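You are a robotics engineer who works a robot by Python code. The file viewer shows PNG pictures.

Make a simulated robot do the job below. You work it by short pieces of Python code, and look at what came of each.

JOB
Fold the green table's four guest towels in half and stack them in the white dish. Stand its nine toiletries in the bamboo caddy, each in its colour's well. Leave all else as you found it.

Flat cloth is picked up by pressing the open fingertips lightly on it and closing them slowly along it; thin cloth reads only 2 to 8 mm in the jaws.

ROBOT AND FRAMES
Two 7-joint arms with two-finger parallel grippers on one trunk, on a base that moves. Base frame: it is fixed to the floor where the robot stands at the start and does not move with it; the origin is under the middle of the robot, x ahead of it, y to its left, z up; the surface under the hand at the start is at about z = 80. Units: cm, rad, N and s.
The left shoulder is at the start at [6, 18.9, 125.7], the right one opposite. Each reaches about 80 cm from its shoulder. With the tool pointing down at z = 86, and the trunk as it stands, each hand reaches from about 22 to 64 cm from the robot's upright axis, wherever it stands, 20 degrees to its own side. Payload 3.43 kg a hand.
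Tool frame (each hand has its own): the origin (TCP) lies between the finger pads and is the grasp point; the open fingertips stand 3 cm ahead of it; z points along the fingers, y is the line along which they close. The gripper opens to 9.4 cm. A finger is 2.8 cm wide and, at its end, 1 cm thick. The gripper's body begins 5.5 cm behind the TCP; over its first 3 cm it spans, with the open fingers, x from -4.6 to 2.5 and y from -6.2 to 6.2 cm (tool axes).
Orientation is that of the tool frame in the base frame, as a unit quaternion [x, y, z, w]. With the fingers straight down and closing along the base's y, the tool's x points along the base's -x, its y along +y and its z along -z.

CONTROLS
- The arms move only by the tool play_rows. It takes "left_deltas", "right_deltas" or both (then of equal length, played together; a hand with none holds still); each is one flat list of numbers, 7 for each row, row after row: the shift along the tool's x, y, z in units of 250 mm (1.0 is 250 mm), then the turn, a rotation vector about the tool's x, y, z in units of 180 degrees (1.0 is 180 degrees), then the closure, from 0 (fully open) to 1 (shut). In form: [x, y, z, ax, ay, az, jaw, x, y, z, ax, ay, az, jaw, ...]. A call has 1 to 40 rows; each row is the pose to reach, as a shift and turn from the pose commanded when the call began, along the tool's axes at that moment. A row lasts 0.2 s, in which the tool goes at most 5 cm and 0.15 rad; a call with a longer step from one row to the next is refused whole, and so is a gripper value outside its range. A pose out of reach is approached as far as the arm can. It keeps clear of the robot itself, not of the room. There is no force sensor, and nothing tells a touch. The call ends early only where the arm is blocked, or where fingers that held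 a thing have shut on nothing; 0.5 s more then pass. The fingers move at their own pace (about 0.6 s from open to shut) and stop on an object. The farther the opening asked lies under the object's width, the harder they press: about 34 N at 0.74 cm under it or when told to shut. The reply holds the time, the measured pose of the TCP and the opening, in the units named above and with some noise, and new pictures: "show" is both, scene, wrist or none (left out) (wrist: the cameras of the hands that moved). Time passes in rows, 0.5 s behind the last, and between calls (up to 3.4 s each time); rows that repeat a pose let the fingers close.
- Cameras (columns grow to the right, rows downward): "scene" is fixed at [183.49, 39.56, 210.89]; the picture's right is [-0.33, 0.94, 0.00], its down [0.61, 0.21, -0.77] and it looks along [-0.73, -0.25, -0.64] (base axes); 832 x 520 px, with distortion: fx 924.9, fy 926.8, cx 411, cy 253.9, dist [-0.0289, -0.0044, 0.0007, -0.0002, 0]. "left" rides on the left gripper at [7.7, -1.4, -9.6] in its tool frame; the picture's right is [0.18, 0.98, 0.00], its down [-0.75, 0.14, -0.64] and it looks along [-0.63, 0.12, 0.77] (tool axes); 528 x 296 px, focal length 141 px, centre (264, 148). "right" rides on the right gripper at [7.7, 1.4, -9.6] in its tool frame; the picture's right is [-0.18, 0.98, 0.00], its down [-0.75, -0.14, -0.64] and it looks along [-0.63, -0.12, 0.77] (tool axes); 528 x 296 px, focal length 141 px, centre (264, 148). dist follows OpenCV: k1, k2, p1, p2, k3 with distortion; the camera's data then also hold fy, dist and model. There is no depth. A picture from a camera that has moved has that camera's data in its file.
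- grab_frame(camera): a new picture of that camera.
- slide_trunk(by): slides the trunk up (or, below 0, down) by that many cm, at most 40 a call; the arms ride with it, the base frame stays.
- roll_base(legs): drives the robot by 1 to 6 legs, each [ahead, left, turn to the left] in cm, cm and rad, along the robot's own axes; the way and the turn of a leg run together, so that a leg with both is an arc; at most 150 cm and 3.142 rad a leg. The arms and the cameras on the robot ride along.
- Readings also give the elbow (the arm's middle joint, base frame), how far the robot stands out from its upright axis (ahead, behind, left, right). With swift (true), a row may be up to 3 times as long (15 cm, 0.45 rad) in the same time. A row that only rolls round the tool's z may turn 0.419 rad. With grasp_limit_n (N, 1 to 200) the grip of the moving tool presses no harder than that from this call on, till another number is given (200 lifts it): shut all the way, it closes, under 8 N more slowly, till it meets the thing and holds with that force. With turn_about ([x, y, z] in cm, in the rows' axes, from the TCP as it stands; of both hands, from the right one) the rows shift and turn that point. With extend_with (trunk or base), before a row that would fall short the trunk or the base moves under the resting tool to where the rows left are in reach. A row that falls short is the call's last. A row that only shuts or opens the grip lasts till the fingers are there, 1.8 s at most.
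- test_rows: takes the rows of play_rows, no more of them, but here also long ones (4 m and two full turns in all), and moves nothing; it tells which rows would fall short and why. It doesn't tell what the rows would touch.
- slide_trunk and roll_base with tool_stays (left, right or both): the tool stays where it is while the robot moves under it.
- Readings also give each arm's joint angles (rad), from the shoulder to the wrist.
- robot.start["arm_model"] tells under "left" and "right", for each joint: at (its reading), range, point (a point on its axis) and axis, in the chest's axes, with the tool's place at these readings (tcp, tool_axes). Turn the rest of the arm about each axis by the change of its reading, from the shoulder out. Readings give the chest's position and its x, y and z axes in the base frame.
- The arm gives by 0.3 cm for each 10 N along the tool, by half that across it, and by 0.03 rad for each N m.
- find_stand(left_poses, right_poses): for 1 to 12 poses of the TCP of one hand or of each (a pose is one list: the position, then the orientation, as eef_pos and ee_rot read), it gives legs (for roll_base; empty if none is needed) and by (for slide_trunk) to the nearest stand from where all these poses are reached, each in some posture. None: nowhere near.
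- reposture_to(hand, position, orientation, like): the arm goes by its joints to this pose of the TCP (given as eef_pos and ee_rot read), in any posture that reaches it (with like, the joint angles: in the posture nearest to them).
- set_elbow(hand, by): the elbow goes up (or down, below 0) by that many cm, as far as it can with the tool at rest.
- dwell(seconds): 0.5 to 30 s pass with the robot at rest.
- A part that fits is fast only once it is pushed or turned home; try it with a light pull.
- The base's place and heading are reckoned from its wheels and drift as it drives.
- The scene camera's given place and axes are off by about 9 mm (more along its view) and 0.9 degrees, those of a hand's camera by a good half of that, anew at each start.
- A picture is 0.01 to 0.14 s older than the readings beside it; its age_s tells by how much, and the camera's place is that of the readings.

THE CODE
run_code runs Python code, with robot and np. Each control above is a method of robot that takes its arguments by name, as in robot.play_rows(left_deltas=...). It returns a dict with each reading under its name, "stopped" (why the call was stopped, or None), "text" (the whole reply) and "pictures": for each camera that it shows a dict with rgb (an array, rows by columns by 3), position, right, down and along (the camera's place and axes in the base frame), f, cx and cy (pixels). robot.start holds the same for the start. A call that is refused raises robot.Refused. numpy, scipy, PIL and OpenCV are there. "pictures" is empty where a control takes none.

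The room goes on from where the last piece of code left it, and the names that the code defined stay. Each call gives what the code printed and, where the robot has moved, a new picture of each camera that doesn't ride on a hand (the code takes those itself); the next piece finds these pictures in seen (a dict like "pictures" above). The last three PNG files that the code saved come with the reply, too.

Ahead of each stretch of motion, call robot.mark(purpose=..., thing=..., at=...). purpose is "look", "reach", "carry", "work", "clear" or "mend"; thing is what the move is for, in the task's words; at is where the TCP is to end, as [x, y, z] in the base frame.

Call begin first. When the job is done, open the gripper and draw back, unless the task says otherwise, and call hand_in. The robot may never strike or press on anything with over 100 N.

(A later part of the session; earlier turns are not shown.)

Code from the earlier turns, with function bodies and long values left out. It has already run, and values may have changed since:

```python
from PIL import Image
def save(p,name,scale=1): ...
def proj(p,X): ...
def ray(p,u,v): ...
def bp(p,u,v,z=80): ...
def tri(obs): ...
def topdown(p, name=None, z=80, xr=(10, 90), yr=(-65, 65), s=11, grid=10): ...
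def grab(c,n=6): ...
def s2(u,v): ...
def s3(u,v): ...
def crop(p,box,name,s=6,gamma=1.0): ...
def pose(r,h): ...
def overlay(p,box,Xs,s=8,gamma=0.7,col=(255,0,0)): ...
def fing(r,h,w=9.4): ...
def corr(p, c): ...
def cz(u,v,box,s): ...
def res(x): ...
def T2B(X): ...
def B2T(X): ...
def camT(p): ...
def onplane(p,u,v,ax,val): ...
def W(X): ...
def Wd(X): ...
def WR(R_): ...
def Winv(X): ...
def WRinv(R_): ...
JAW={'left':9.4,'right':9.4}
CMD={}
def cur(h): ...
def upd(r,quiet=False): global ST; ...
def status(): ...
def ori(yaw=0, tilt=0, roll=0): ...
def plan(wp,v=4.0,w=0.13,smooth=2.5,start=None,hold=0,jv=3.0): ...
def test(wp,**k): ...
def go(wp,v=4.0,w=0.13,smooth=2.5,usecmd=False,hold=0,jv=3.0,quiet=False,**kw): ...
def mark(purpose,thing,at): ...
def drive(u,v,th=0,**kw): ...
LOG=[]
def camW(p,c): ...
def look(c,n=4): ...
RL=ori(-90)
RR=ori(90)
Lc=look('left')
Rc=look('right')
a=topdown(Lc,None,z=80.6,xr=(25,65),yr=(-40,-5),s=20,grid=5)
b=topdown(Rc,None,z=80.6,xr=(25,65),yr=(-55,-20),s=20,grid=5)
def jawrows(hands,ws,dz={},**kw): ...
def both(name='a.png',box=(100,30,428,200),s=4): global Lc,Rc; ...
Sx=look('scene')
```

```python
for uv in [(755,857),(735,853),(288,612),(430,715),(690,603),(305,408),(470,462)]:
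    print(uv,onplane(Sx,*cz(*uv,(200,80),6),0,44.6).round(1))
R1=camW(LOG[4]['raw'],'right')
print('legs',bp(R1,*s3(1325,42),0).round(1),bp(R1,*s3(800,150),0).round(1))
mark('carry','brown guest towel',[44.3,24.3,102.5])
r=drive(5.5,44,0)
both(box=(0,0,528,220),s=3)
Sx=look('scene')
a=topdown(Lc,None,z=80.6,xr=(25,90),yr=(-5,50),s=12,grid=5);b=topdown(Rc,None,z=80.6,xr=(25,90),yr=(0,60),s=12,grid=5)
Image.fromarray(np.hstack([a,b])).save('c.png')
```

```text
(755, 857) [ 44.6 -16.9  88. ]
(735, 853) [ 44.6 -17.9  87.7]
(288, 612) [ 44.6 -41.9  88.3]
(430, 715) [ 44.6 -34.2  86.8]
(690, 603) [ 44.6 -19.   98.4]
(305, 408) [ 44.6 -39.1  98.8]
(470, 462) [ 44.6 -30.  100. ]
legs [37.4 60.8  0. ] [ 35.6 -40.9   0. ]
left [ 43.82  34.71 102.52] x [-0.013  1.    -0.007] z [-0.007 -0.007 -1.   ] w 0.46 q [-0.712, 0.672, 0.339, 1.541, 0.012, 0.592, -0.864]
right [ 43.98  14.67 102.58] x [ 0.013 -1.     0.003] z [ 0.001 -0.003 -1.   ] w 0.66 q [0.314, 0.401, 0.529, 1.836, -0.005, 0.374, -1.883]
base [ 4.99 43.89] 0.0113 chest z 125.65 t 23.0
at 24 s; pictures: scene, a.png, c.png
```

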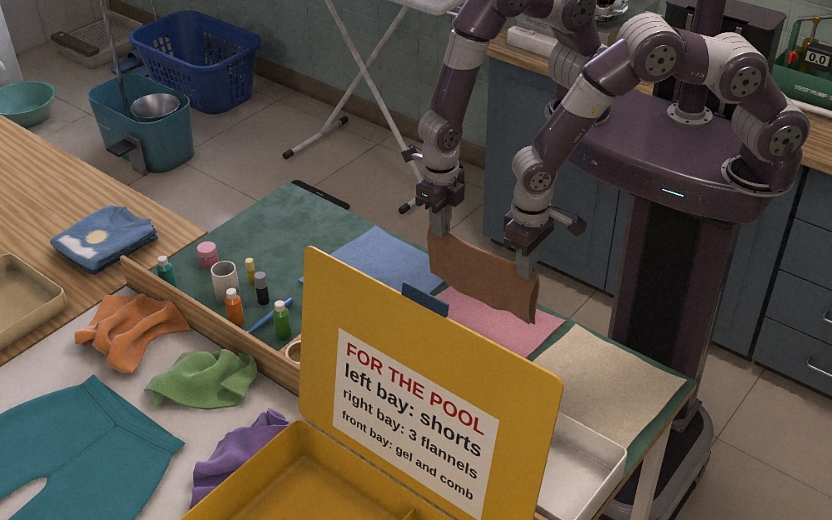

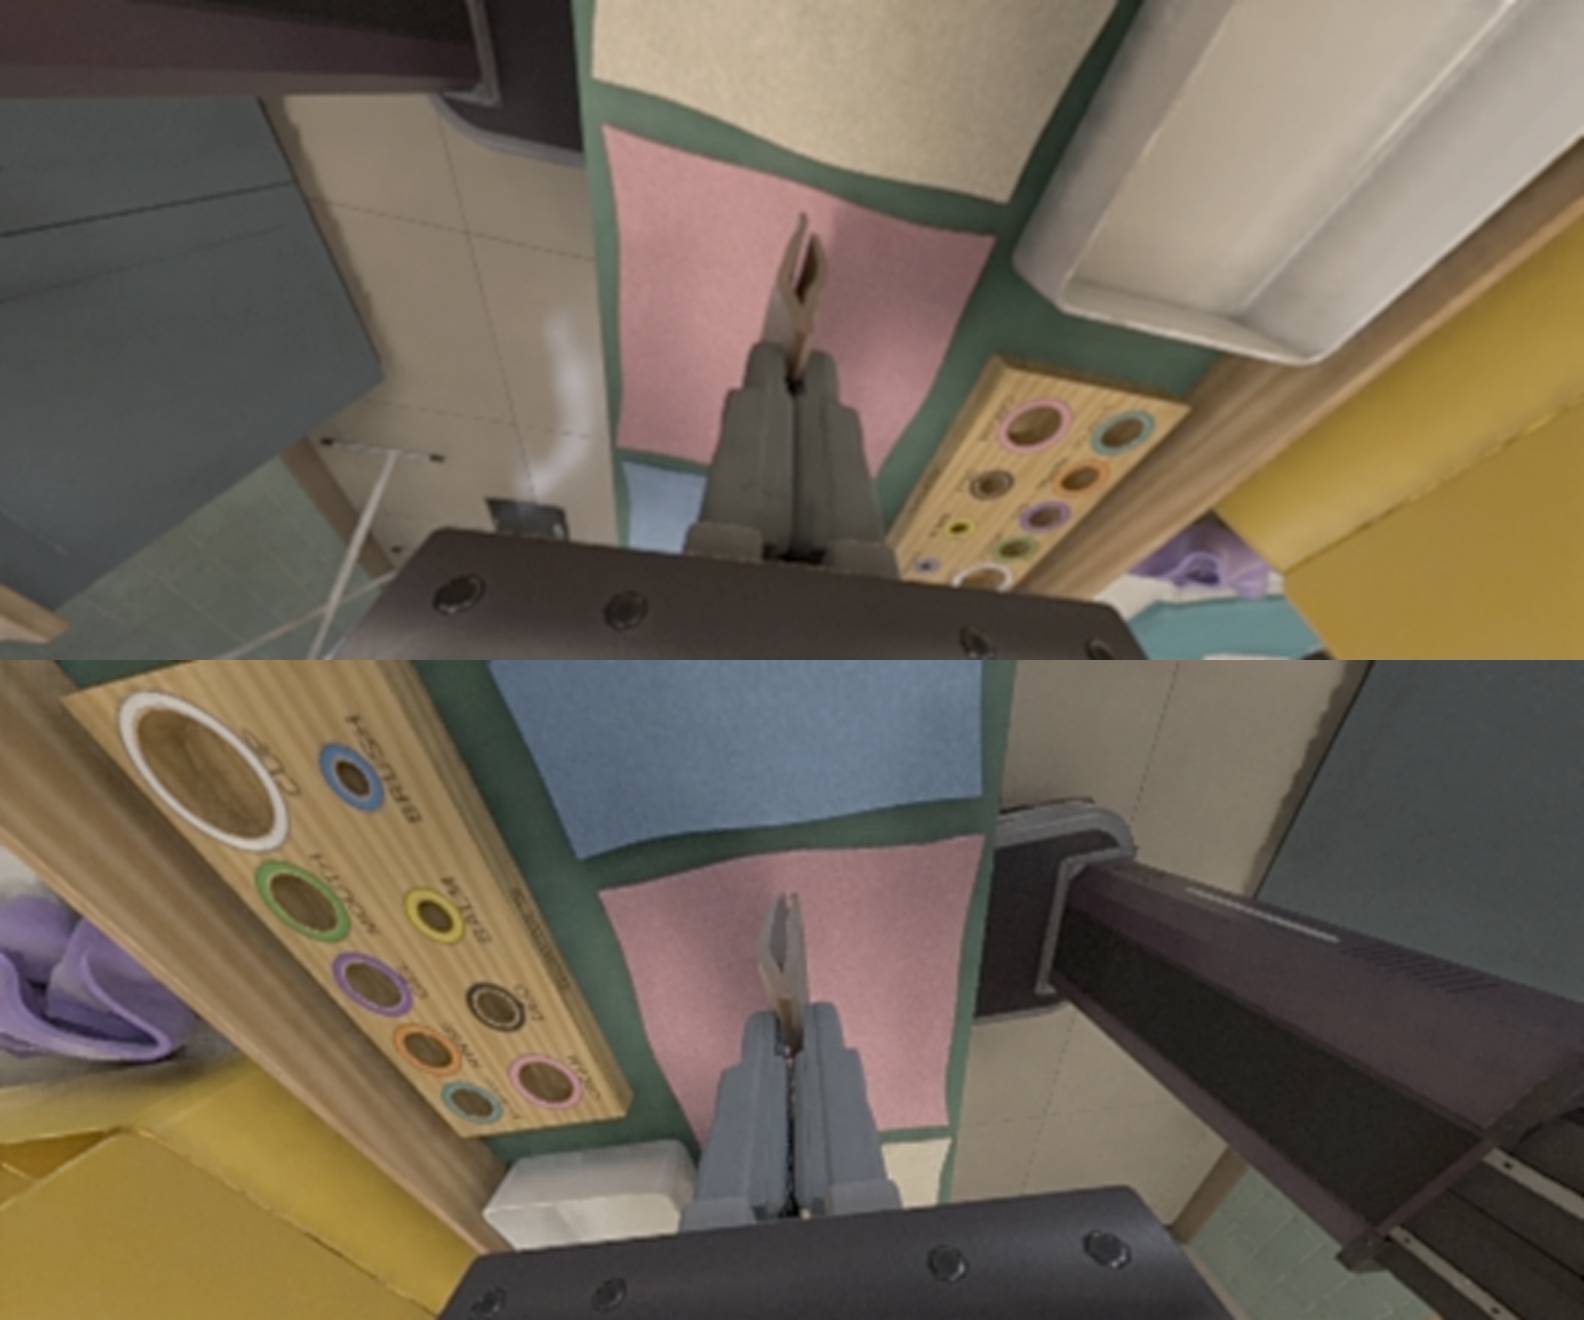

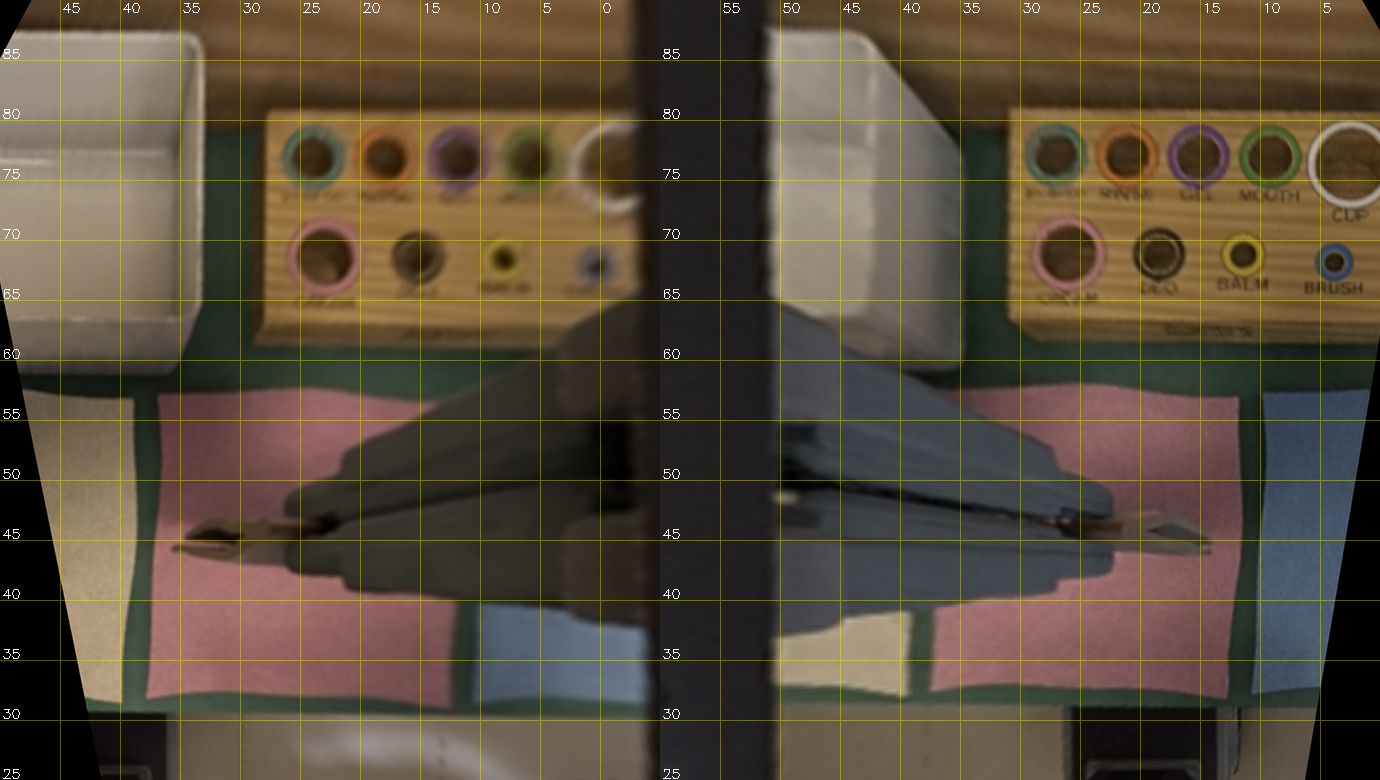

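```python
def tipwp(u,vc,z,tilt,jaw=None,half=10.05):
    out={}
    for h,s,yaw in(('left',1,-90),('right',-1,90)):
        R_=ori(yaw,tilt); out[h]=(np.array([u,vc+s*half,z])-R_.apply([0,0,3]),R_,jaw)
    return out
def two(*ws): return {h:[w_[h] for w_ in ws] for h in('left','right')}
VD=50.4
path=two(tipwp(54,36,101.3,10),tipwp(74.3,VD,101,30),tipwp(74.3,VD,96,30))
r=test(two(tipwp(54,36,101.3,10),tipwp(74.3,VD,101,30),tipwp(74.3,VD,92.5,30),tipwp(68,VD,86,22),tipwp(64.6,VD,82.2,15)),v=3)
```

```text
23 rows: every row is in reach
at 24 s; pictures: scene
```

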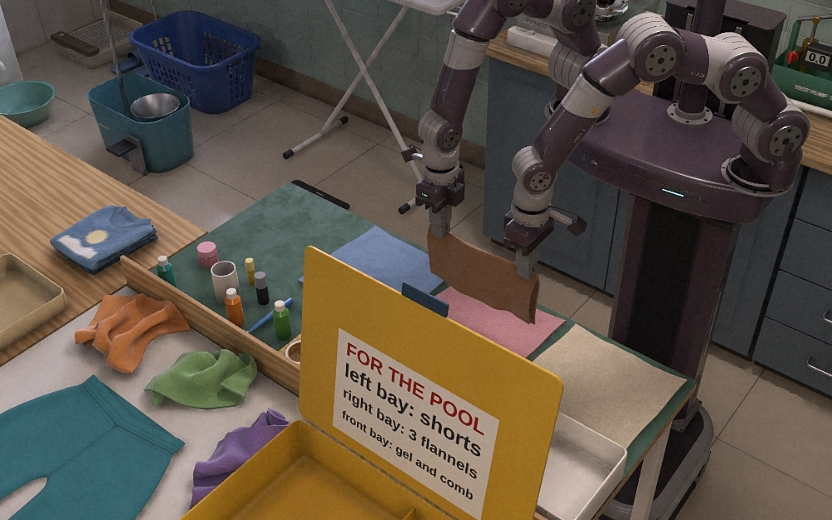

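```python
mark('carry','brown guest towel',[64,VD,85])
go(two(tipwp(54,37,101.3,10),tipwp(70,VD,101,26),tipwp(74,VD,99,30),tipwp(74.3,VD,94.5,30)),v=[3.5,3.5,2,2],smooth=3)
both(box=(0,0,528,220),s=3)
Sx=look('scene');crop(Sx,(480,320,720,520),'b.png',5,0.8)
a=topdown(Lc,None,z=80.8,xr=(50,90),yr=(30,72),s=17,grid=5);b=topdown(Rc,None,z=80.8,xr=(50,90),yr=(28,70),s=17,grid=5)
Image.fromarray(np.hstack([a,b])).save('c.png')
```

```text
left [72.83 60.25 97.17] x [0.002 1.    0.006] z [ 0.499  0.004 -0.867] w 0.46 q [-0.054, 1.117, 0.239, 1.04, -0.117, 0.223, -1.422]
right [72.85 40.21 97.06] x [ 0.003 -1.     0.002] z [ 0.497  0.    -0.868] w 0.45 q [-0.284, 1.171, 0.274, 0.852, -0.41, 0.368, -0.932]
base [ 5.05 43.52] 0.0123 chest z 125.66 t 28.4
at 30 s; pictures: scene, a.png, b.png, c.png
```

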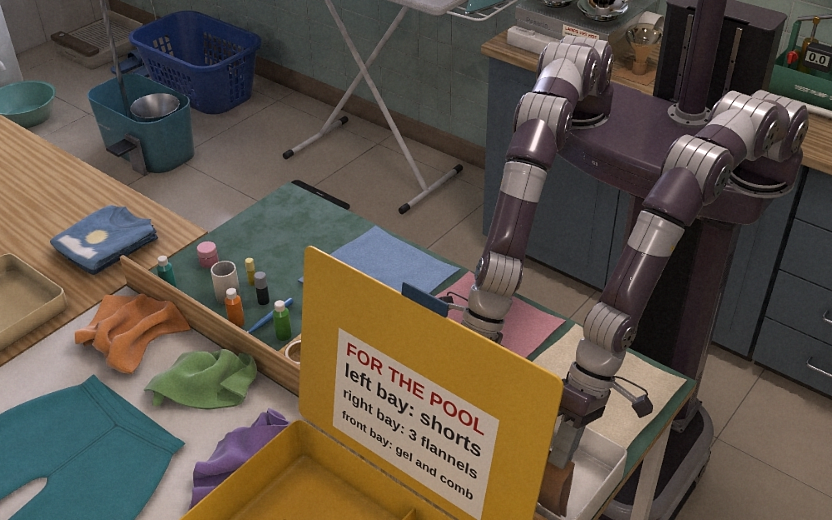

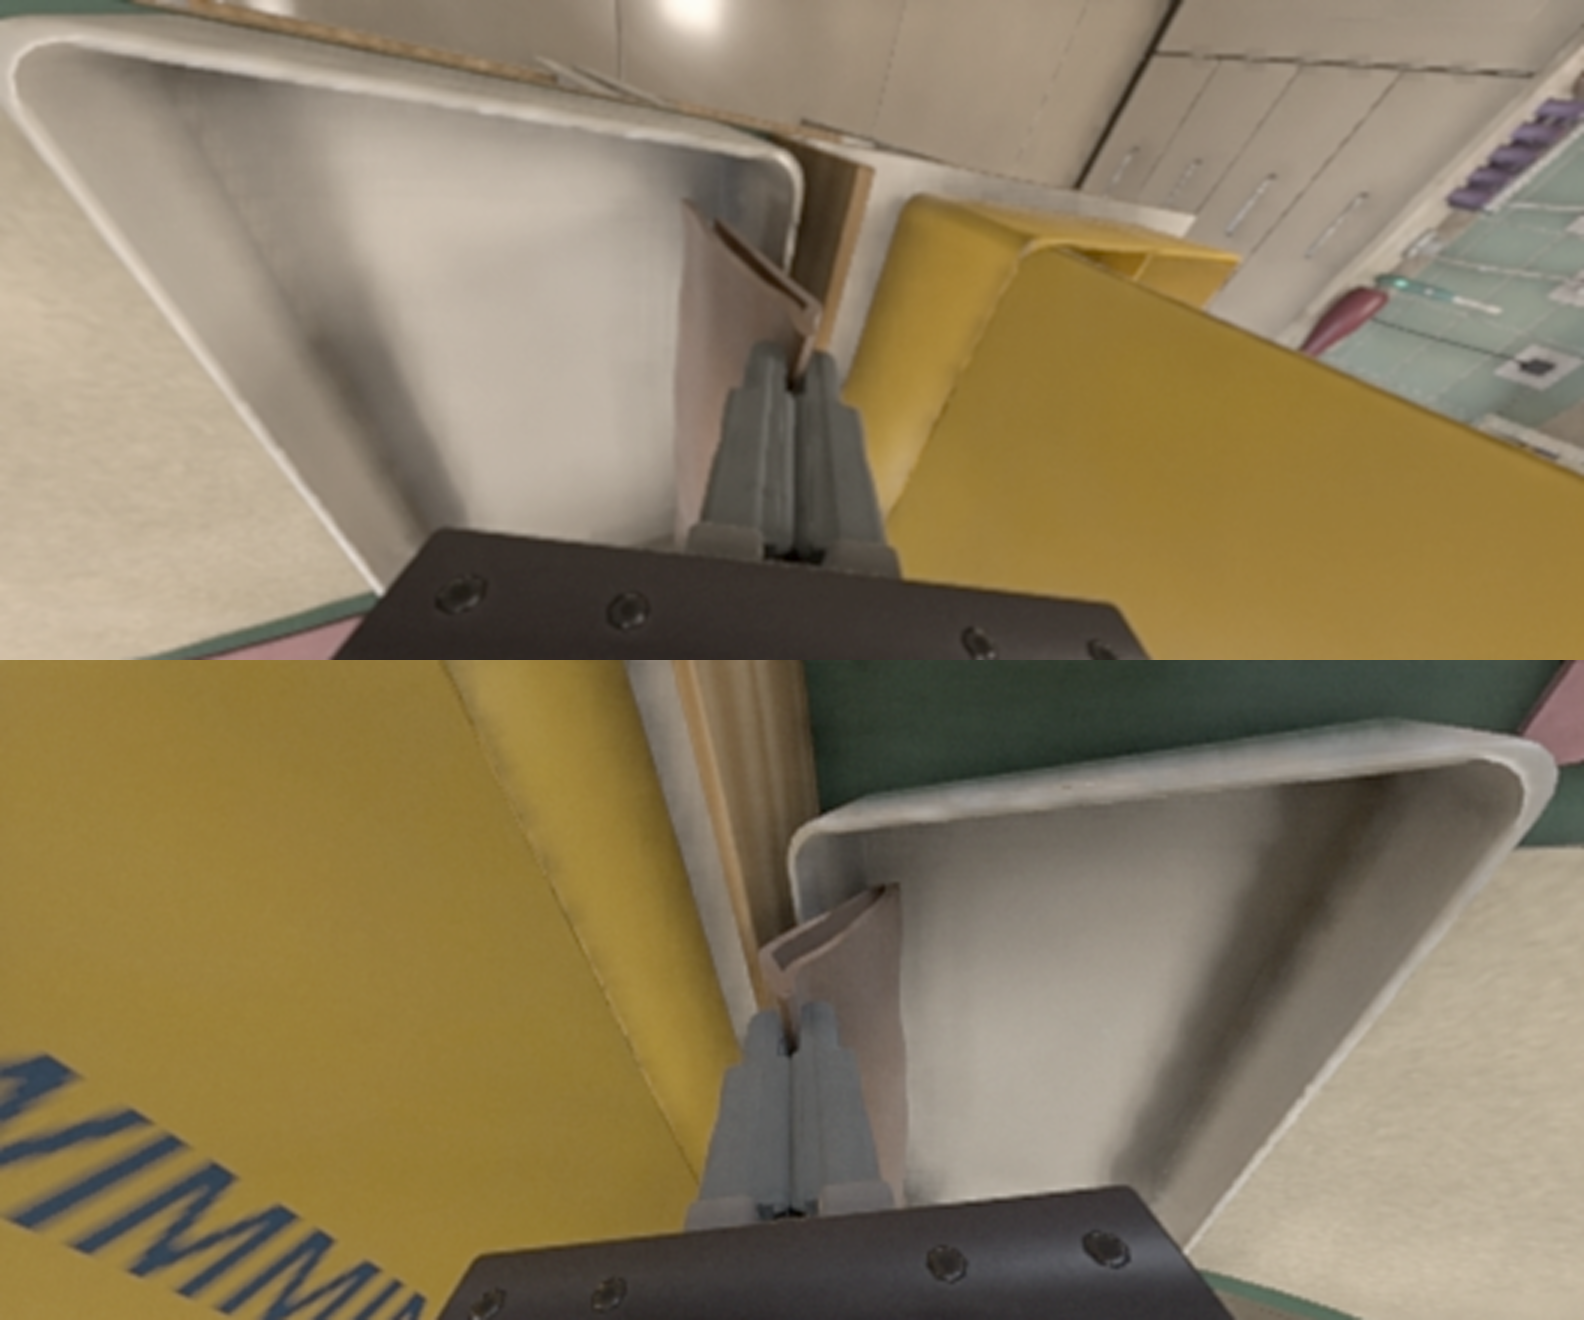

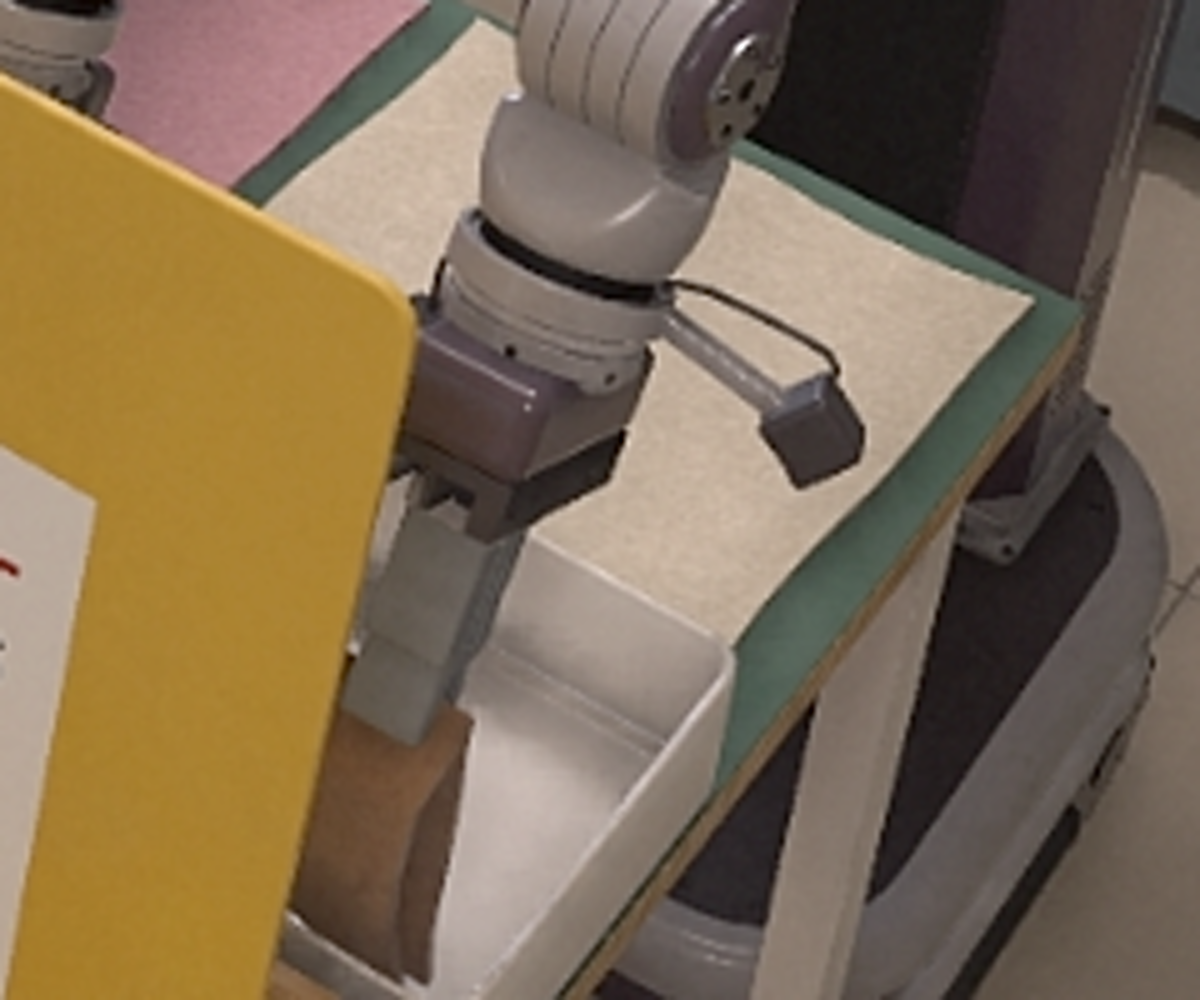

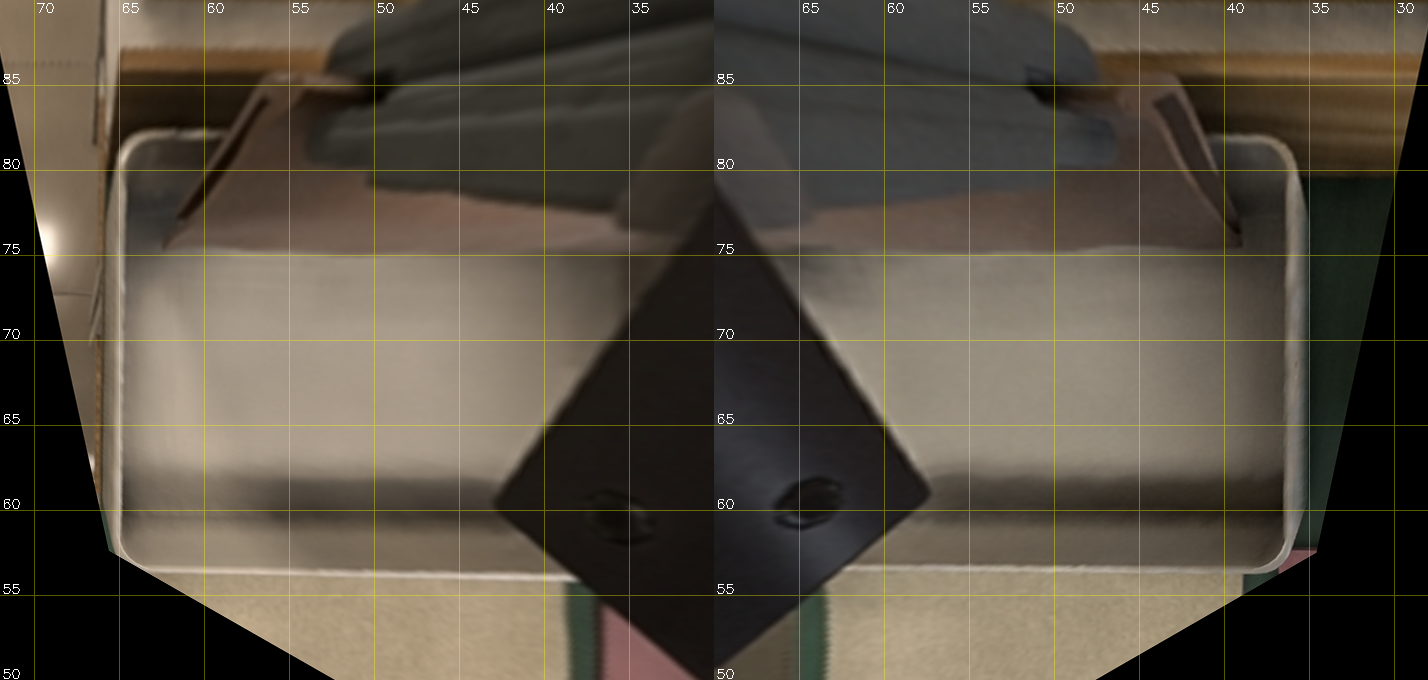

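```python
VD=50.5
go(two(tipwp(74.8,VD,92.4,30),tipwp(72.4,VD,89.7,27),tipwp(68.7,VD,85.9,21),tipwp(65.0,VD,82.3,15)),v=[1.5,1.5,1.8,1.5],smooth=2)
both(box=(0,0,528,220),s=3)
Sx=look('scene');crop(Sx,(480,320,720,520),'b.png',5,0.8)
def dishview(z=81.3,name='c.png'):
    a=topdown(Lc,None,z=z,xr=(50,90),yr=(30,72),s=17,grid=5);b=topdown(Rc,None,z=z,xr=(50,90),yr=(28,70),s=17,grid=5)
    Image.fromarray(np.hstack([a,b])).save(name)
dishview()
```

```text
left [64.24 60.48 85.15] x [-0.002  1.    -0.005] z [ 0.264 -0.004 -0.964] w 0.45 q [-0.049, 1.279, 0.295, 1.04, -0.024, 0.258, -1.506]
right [64.2  40.47 85.18] x [ 0.    -1.    -0.005] z [ 0.268  0.005 -0.963] w 0.44 q [-0.311, 1.332, 0.304, 0.883, -0.227, 0.368, -1.049]
base [ 5.05 43.52] 0.0123 chest z 125.66 t 32.4
at 32 s; pictures: scene, a.png, b.png, c.png
```

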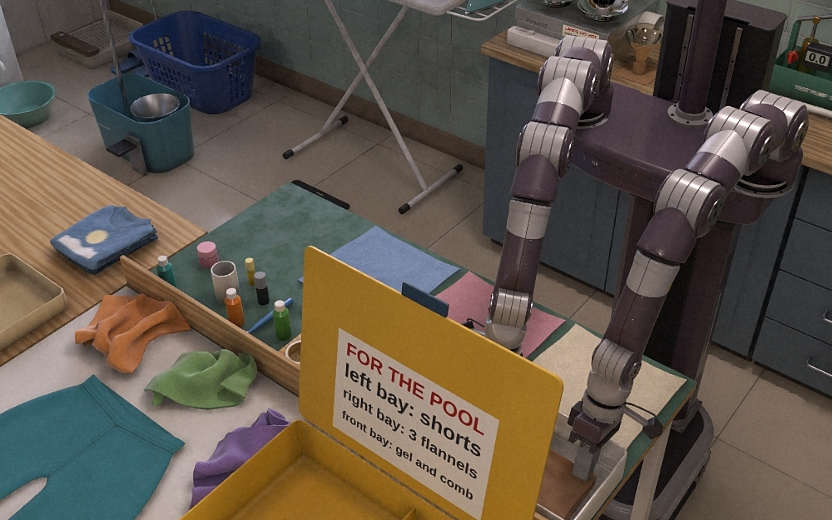

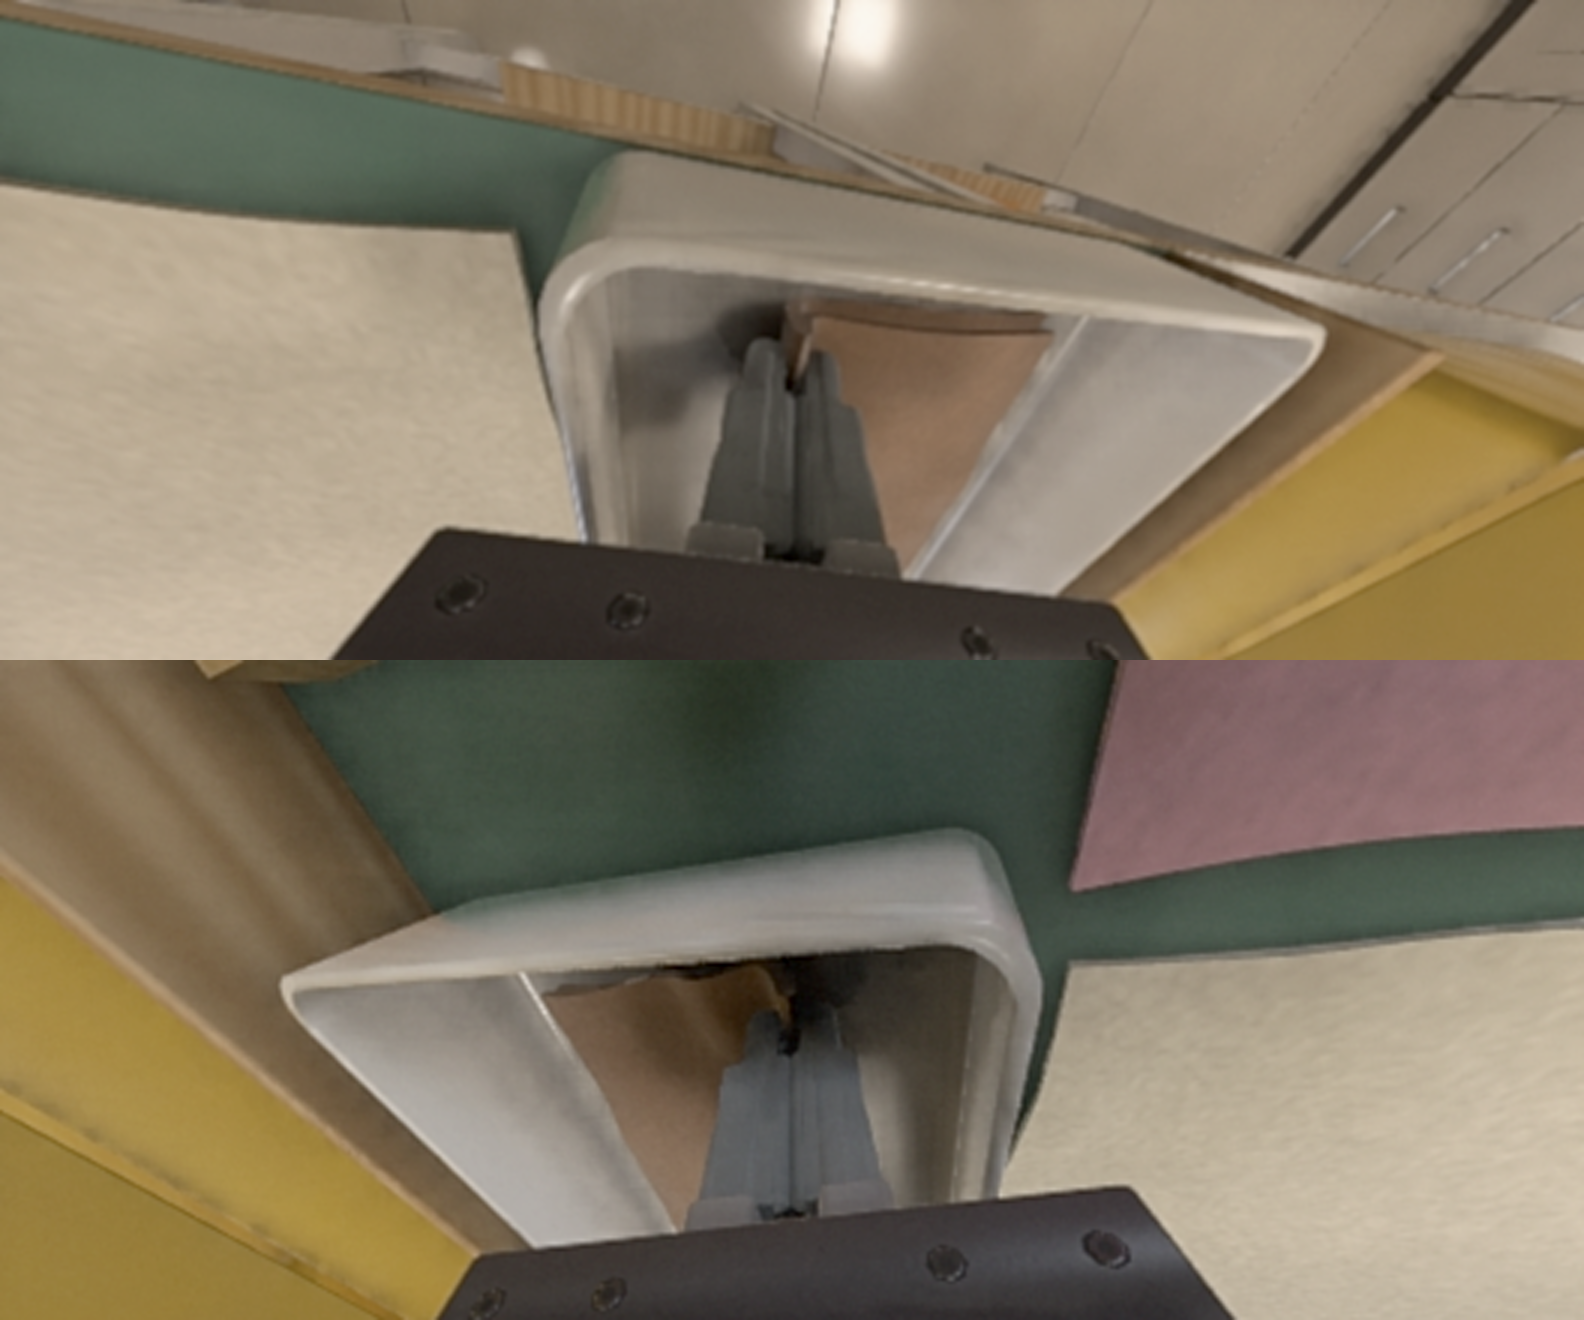

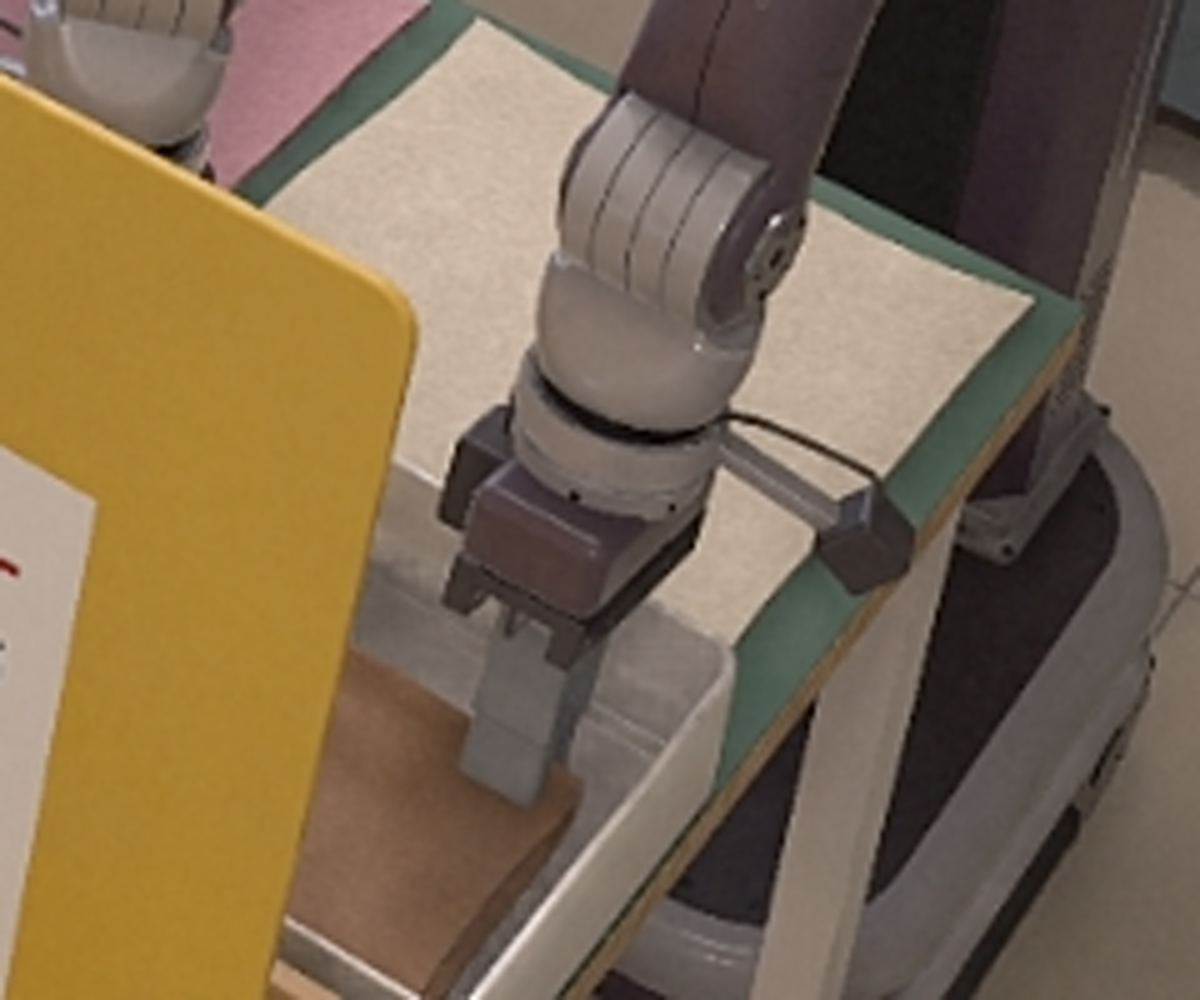

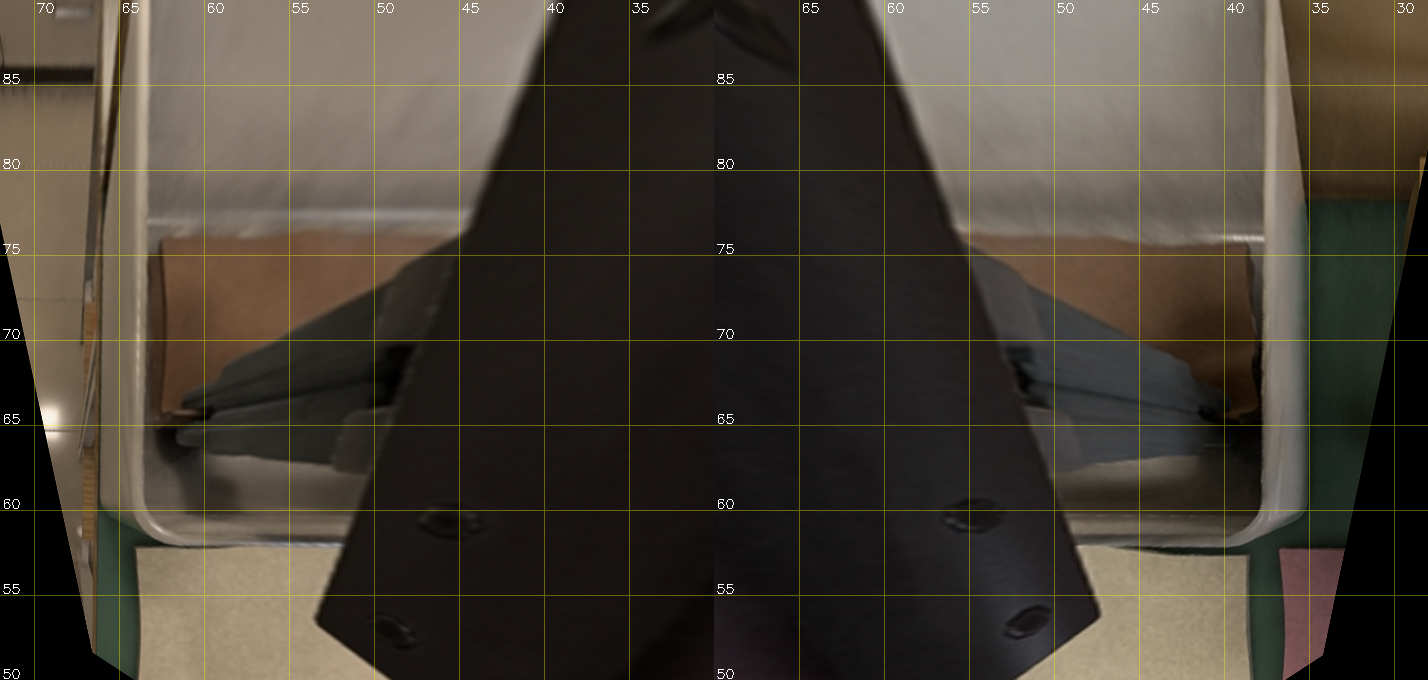

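```python
mark('clear','brown guest towel',[63,VD,94])
go(two(tipwp(65.0,VD,82.3,15,2.4),tipwp(65.0,VD,82.4,15,2.4),tipwp(64.8,VD,86,13,2.4),tipwp(63,VD+0.3,91.5,8,4)),v=[1,0.1,2,3],smooth=1.5,jv=1.5)
both(box=(0,0,528,220),s=3)
Sx=look('scene');crop(Sx,(480,320,720,520),'b.png',5,0.8)
dishview(81.5)
```

```text
left [62.57 60.78 94.47] x [-0.002  1.    -0.002] z [ 0.132 -0.002 -0.991] w 3.98 q [-0.045, 1.028, 0.278, 1.203, -0.009, 0.497, -1.527]
right [62.65 40.65 94.39] x [-0.001 -1.     0.008] z [ 0.131 -0.008 -0.991] w 4.04 q [-0.311, 1.094, 0.274, 1.042, -0.084, 0.607, -1.183]
base [ 5.05 43.52] 0.0123 chest z 125.66 t 35.1
at 35 s; pictures: scene, a.png, b.png, c.png
```

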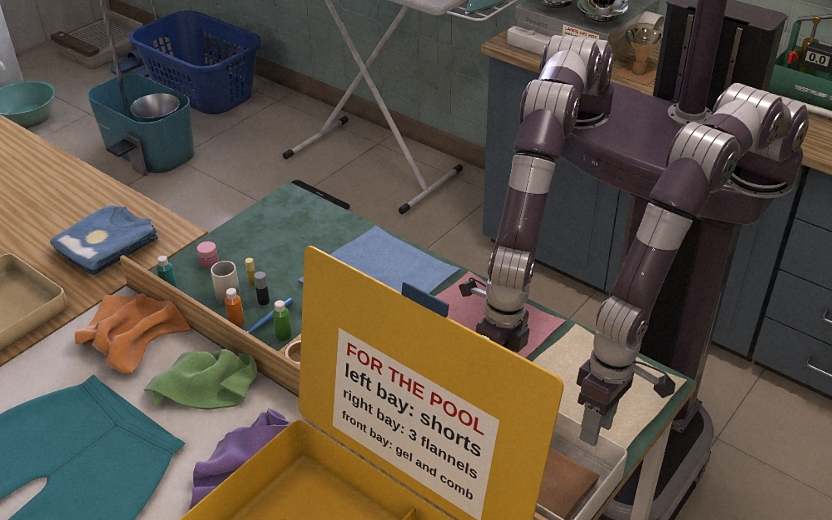

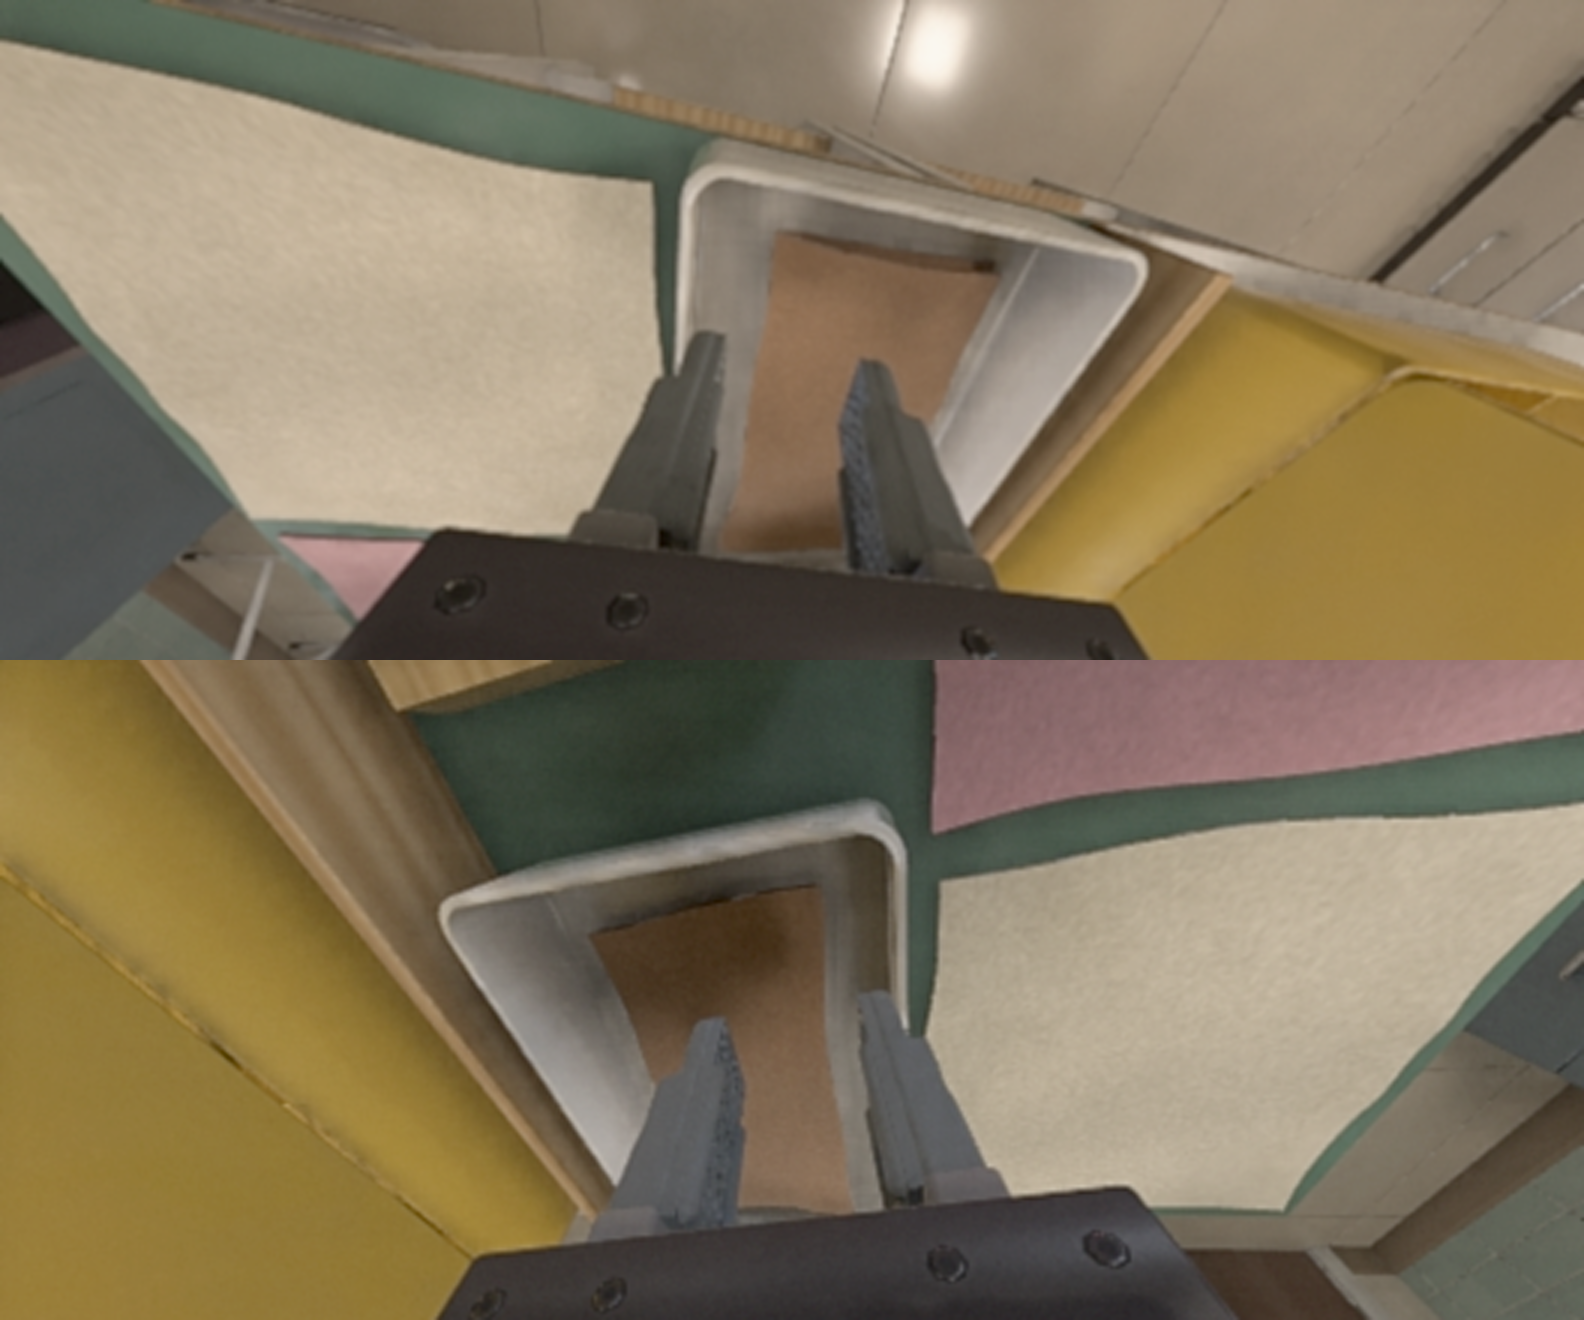

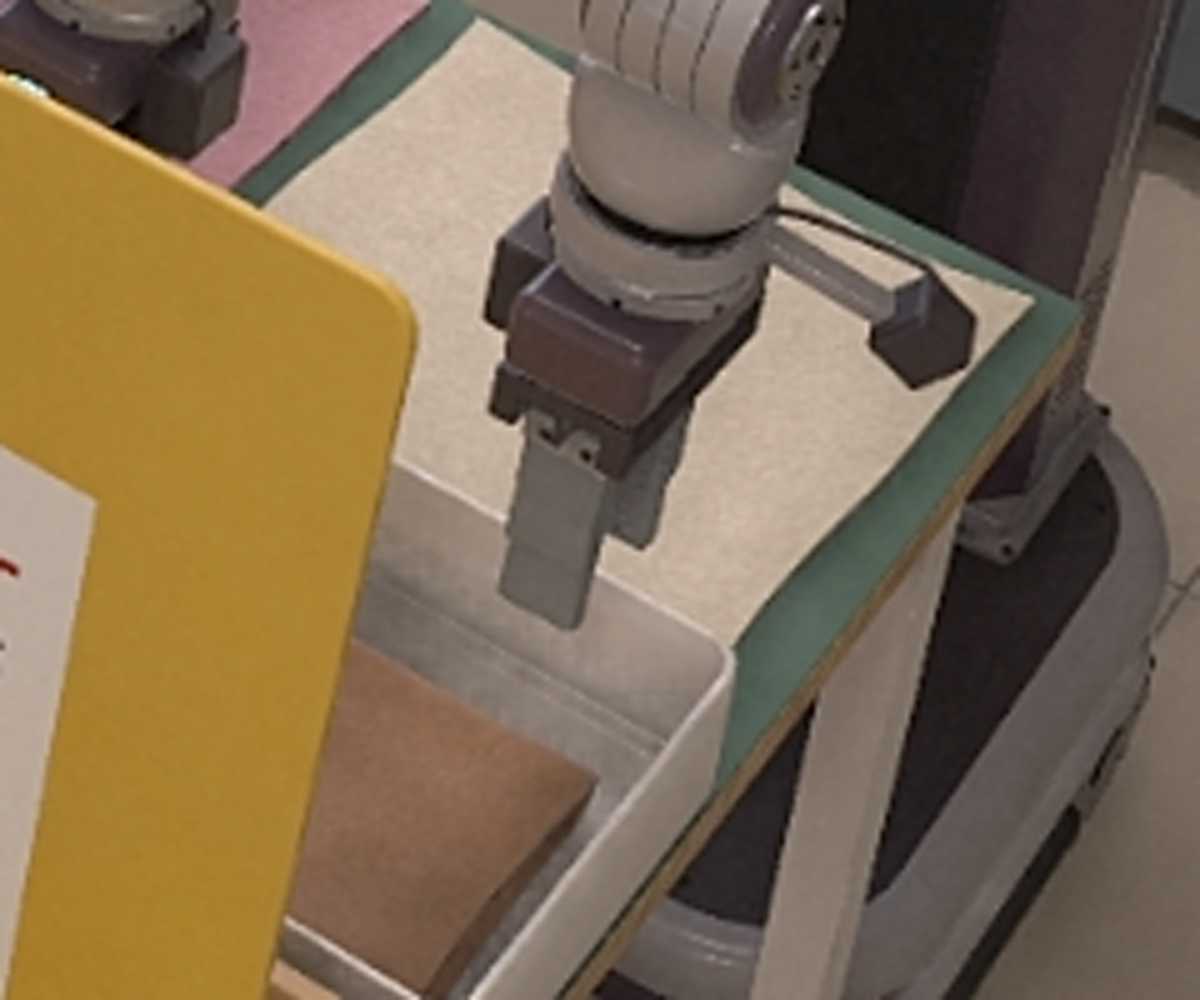

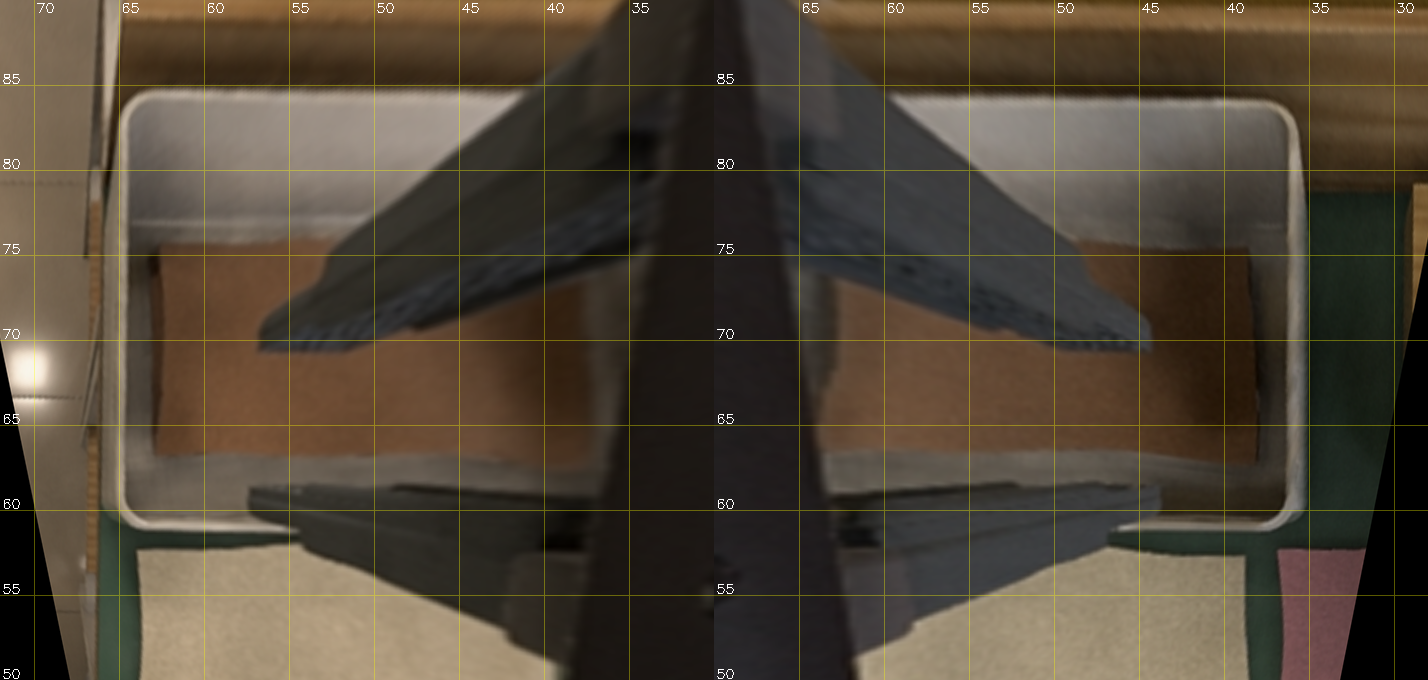

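```python
def tview(v0,v1,name='c.png',z=80.7,s=16):
    a=topdown(Lc,None,z=z,xr=(26,64),yr=(v0,v1),s=s,grid=5);b=topdown(Rc,None,z=z,xr=(26,64),yr=(v0,v1),s=s,grid=5)
    Image.fromarray(np.hstack([a,b])).save(name)
tview(30,72)
```

```text
at 35 s; pictures: c.png
```

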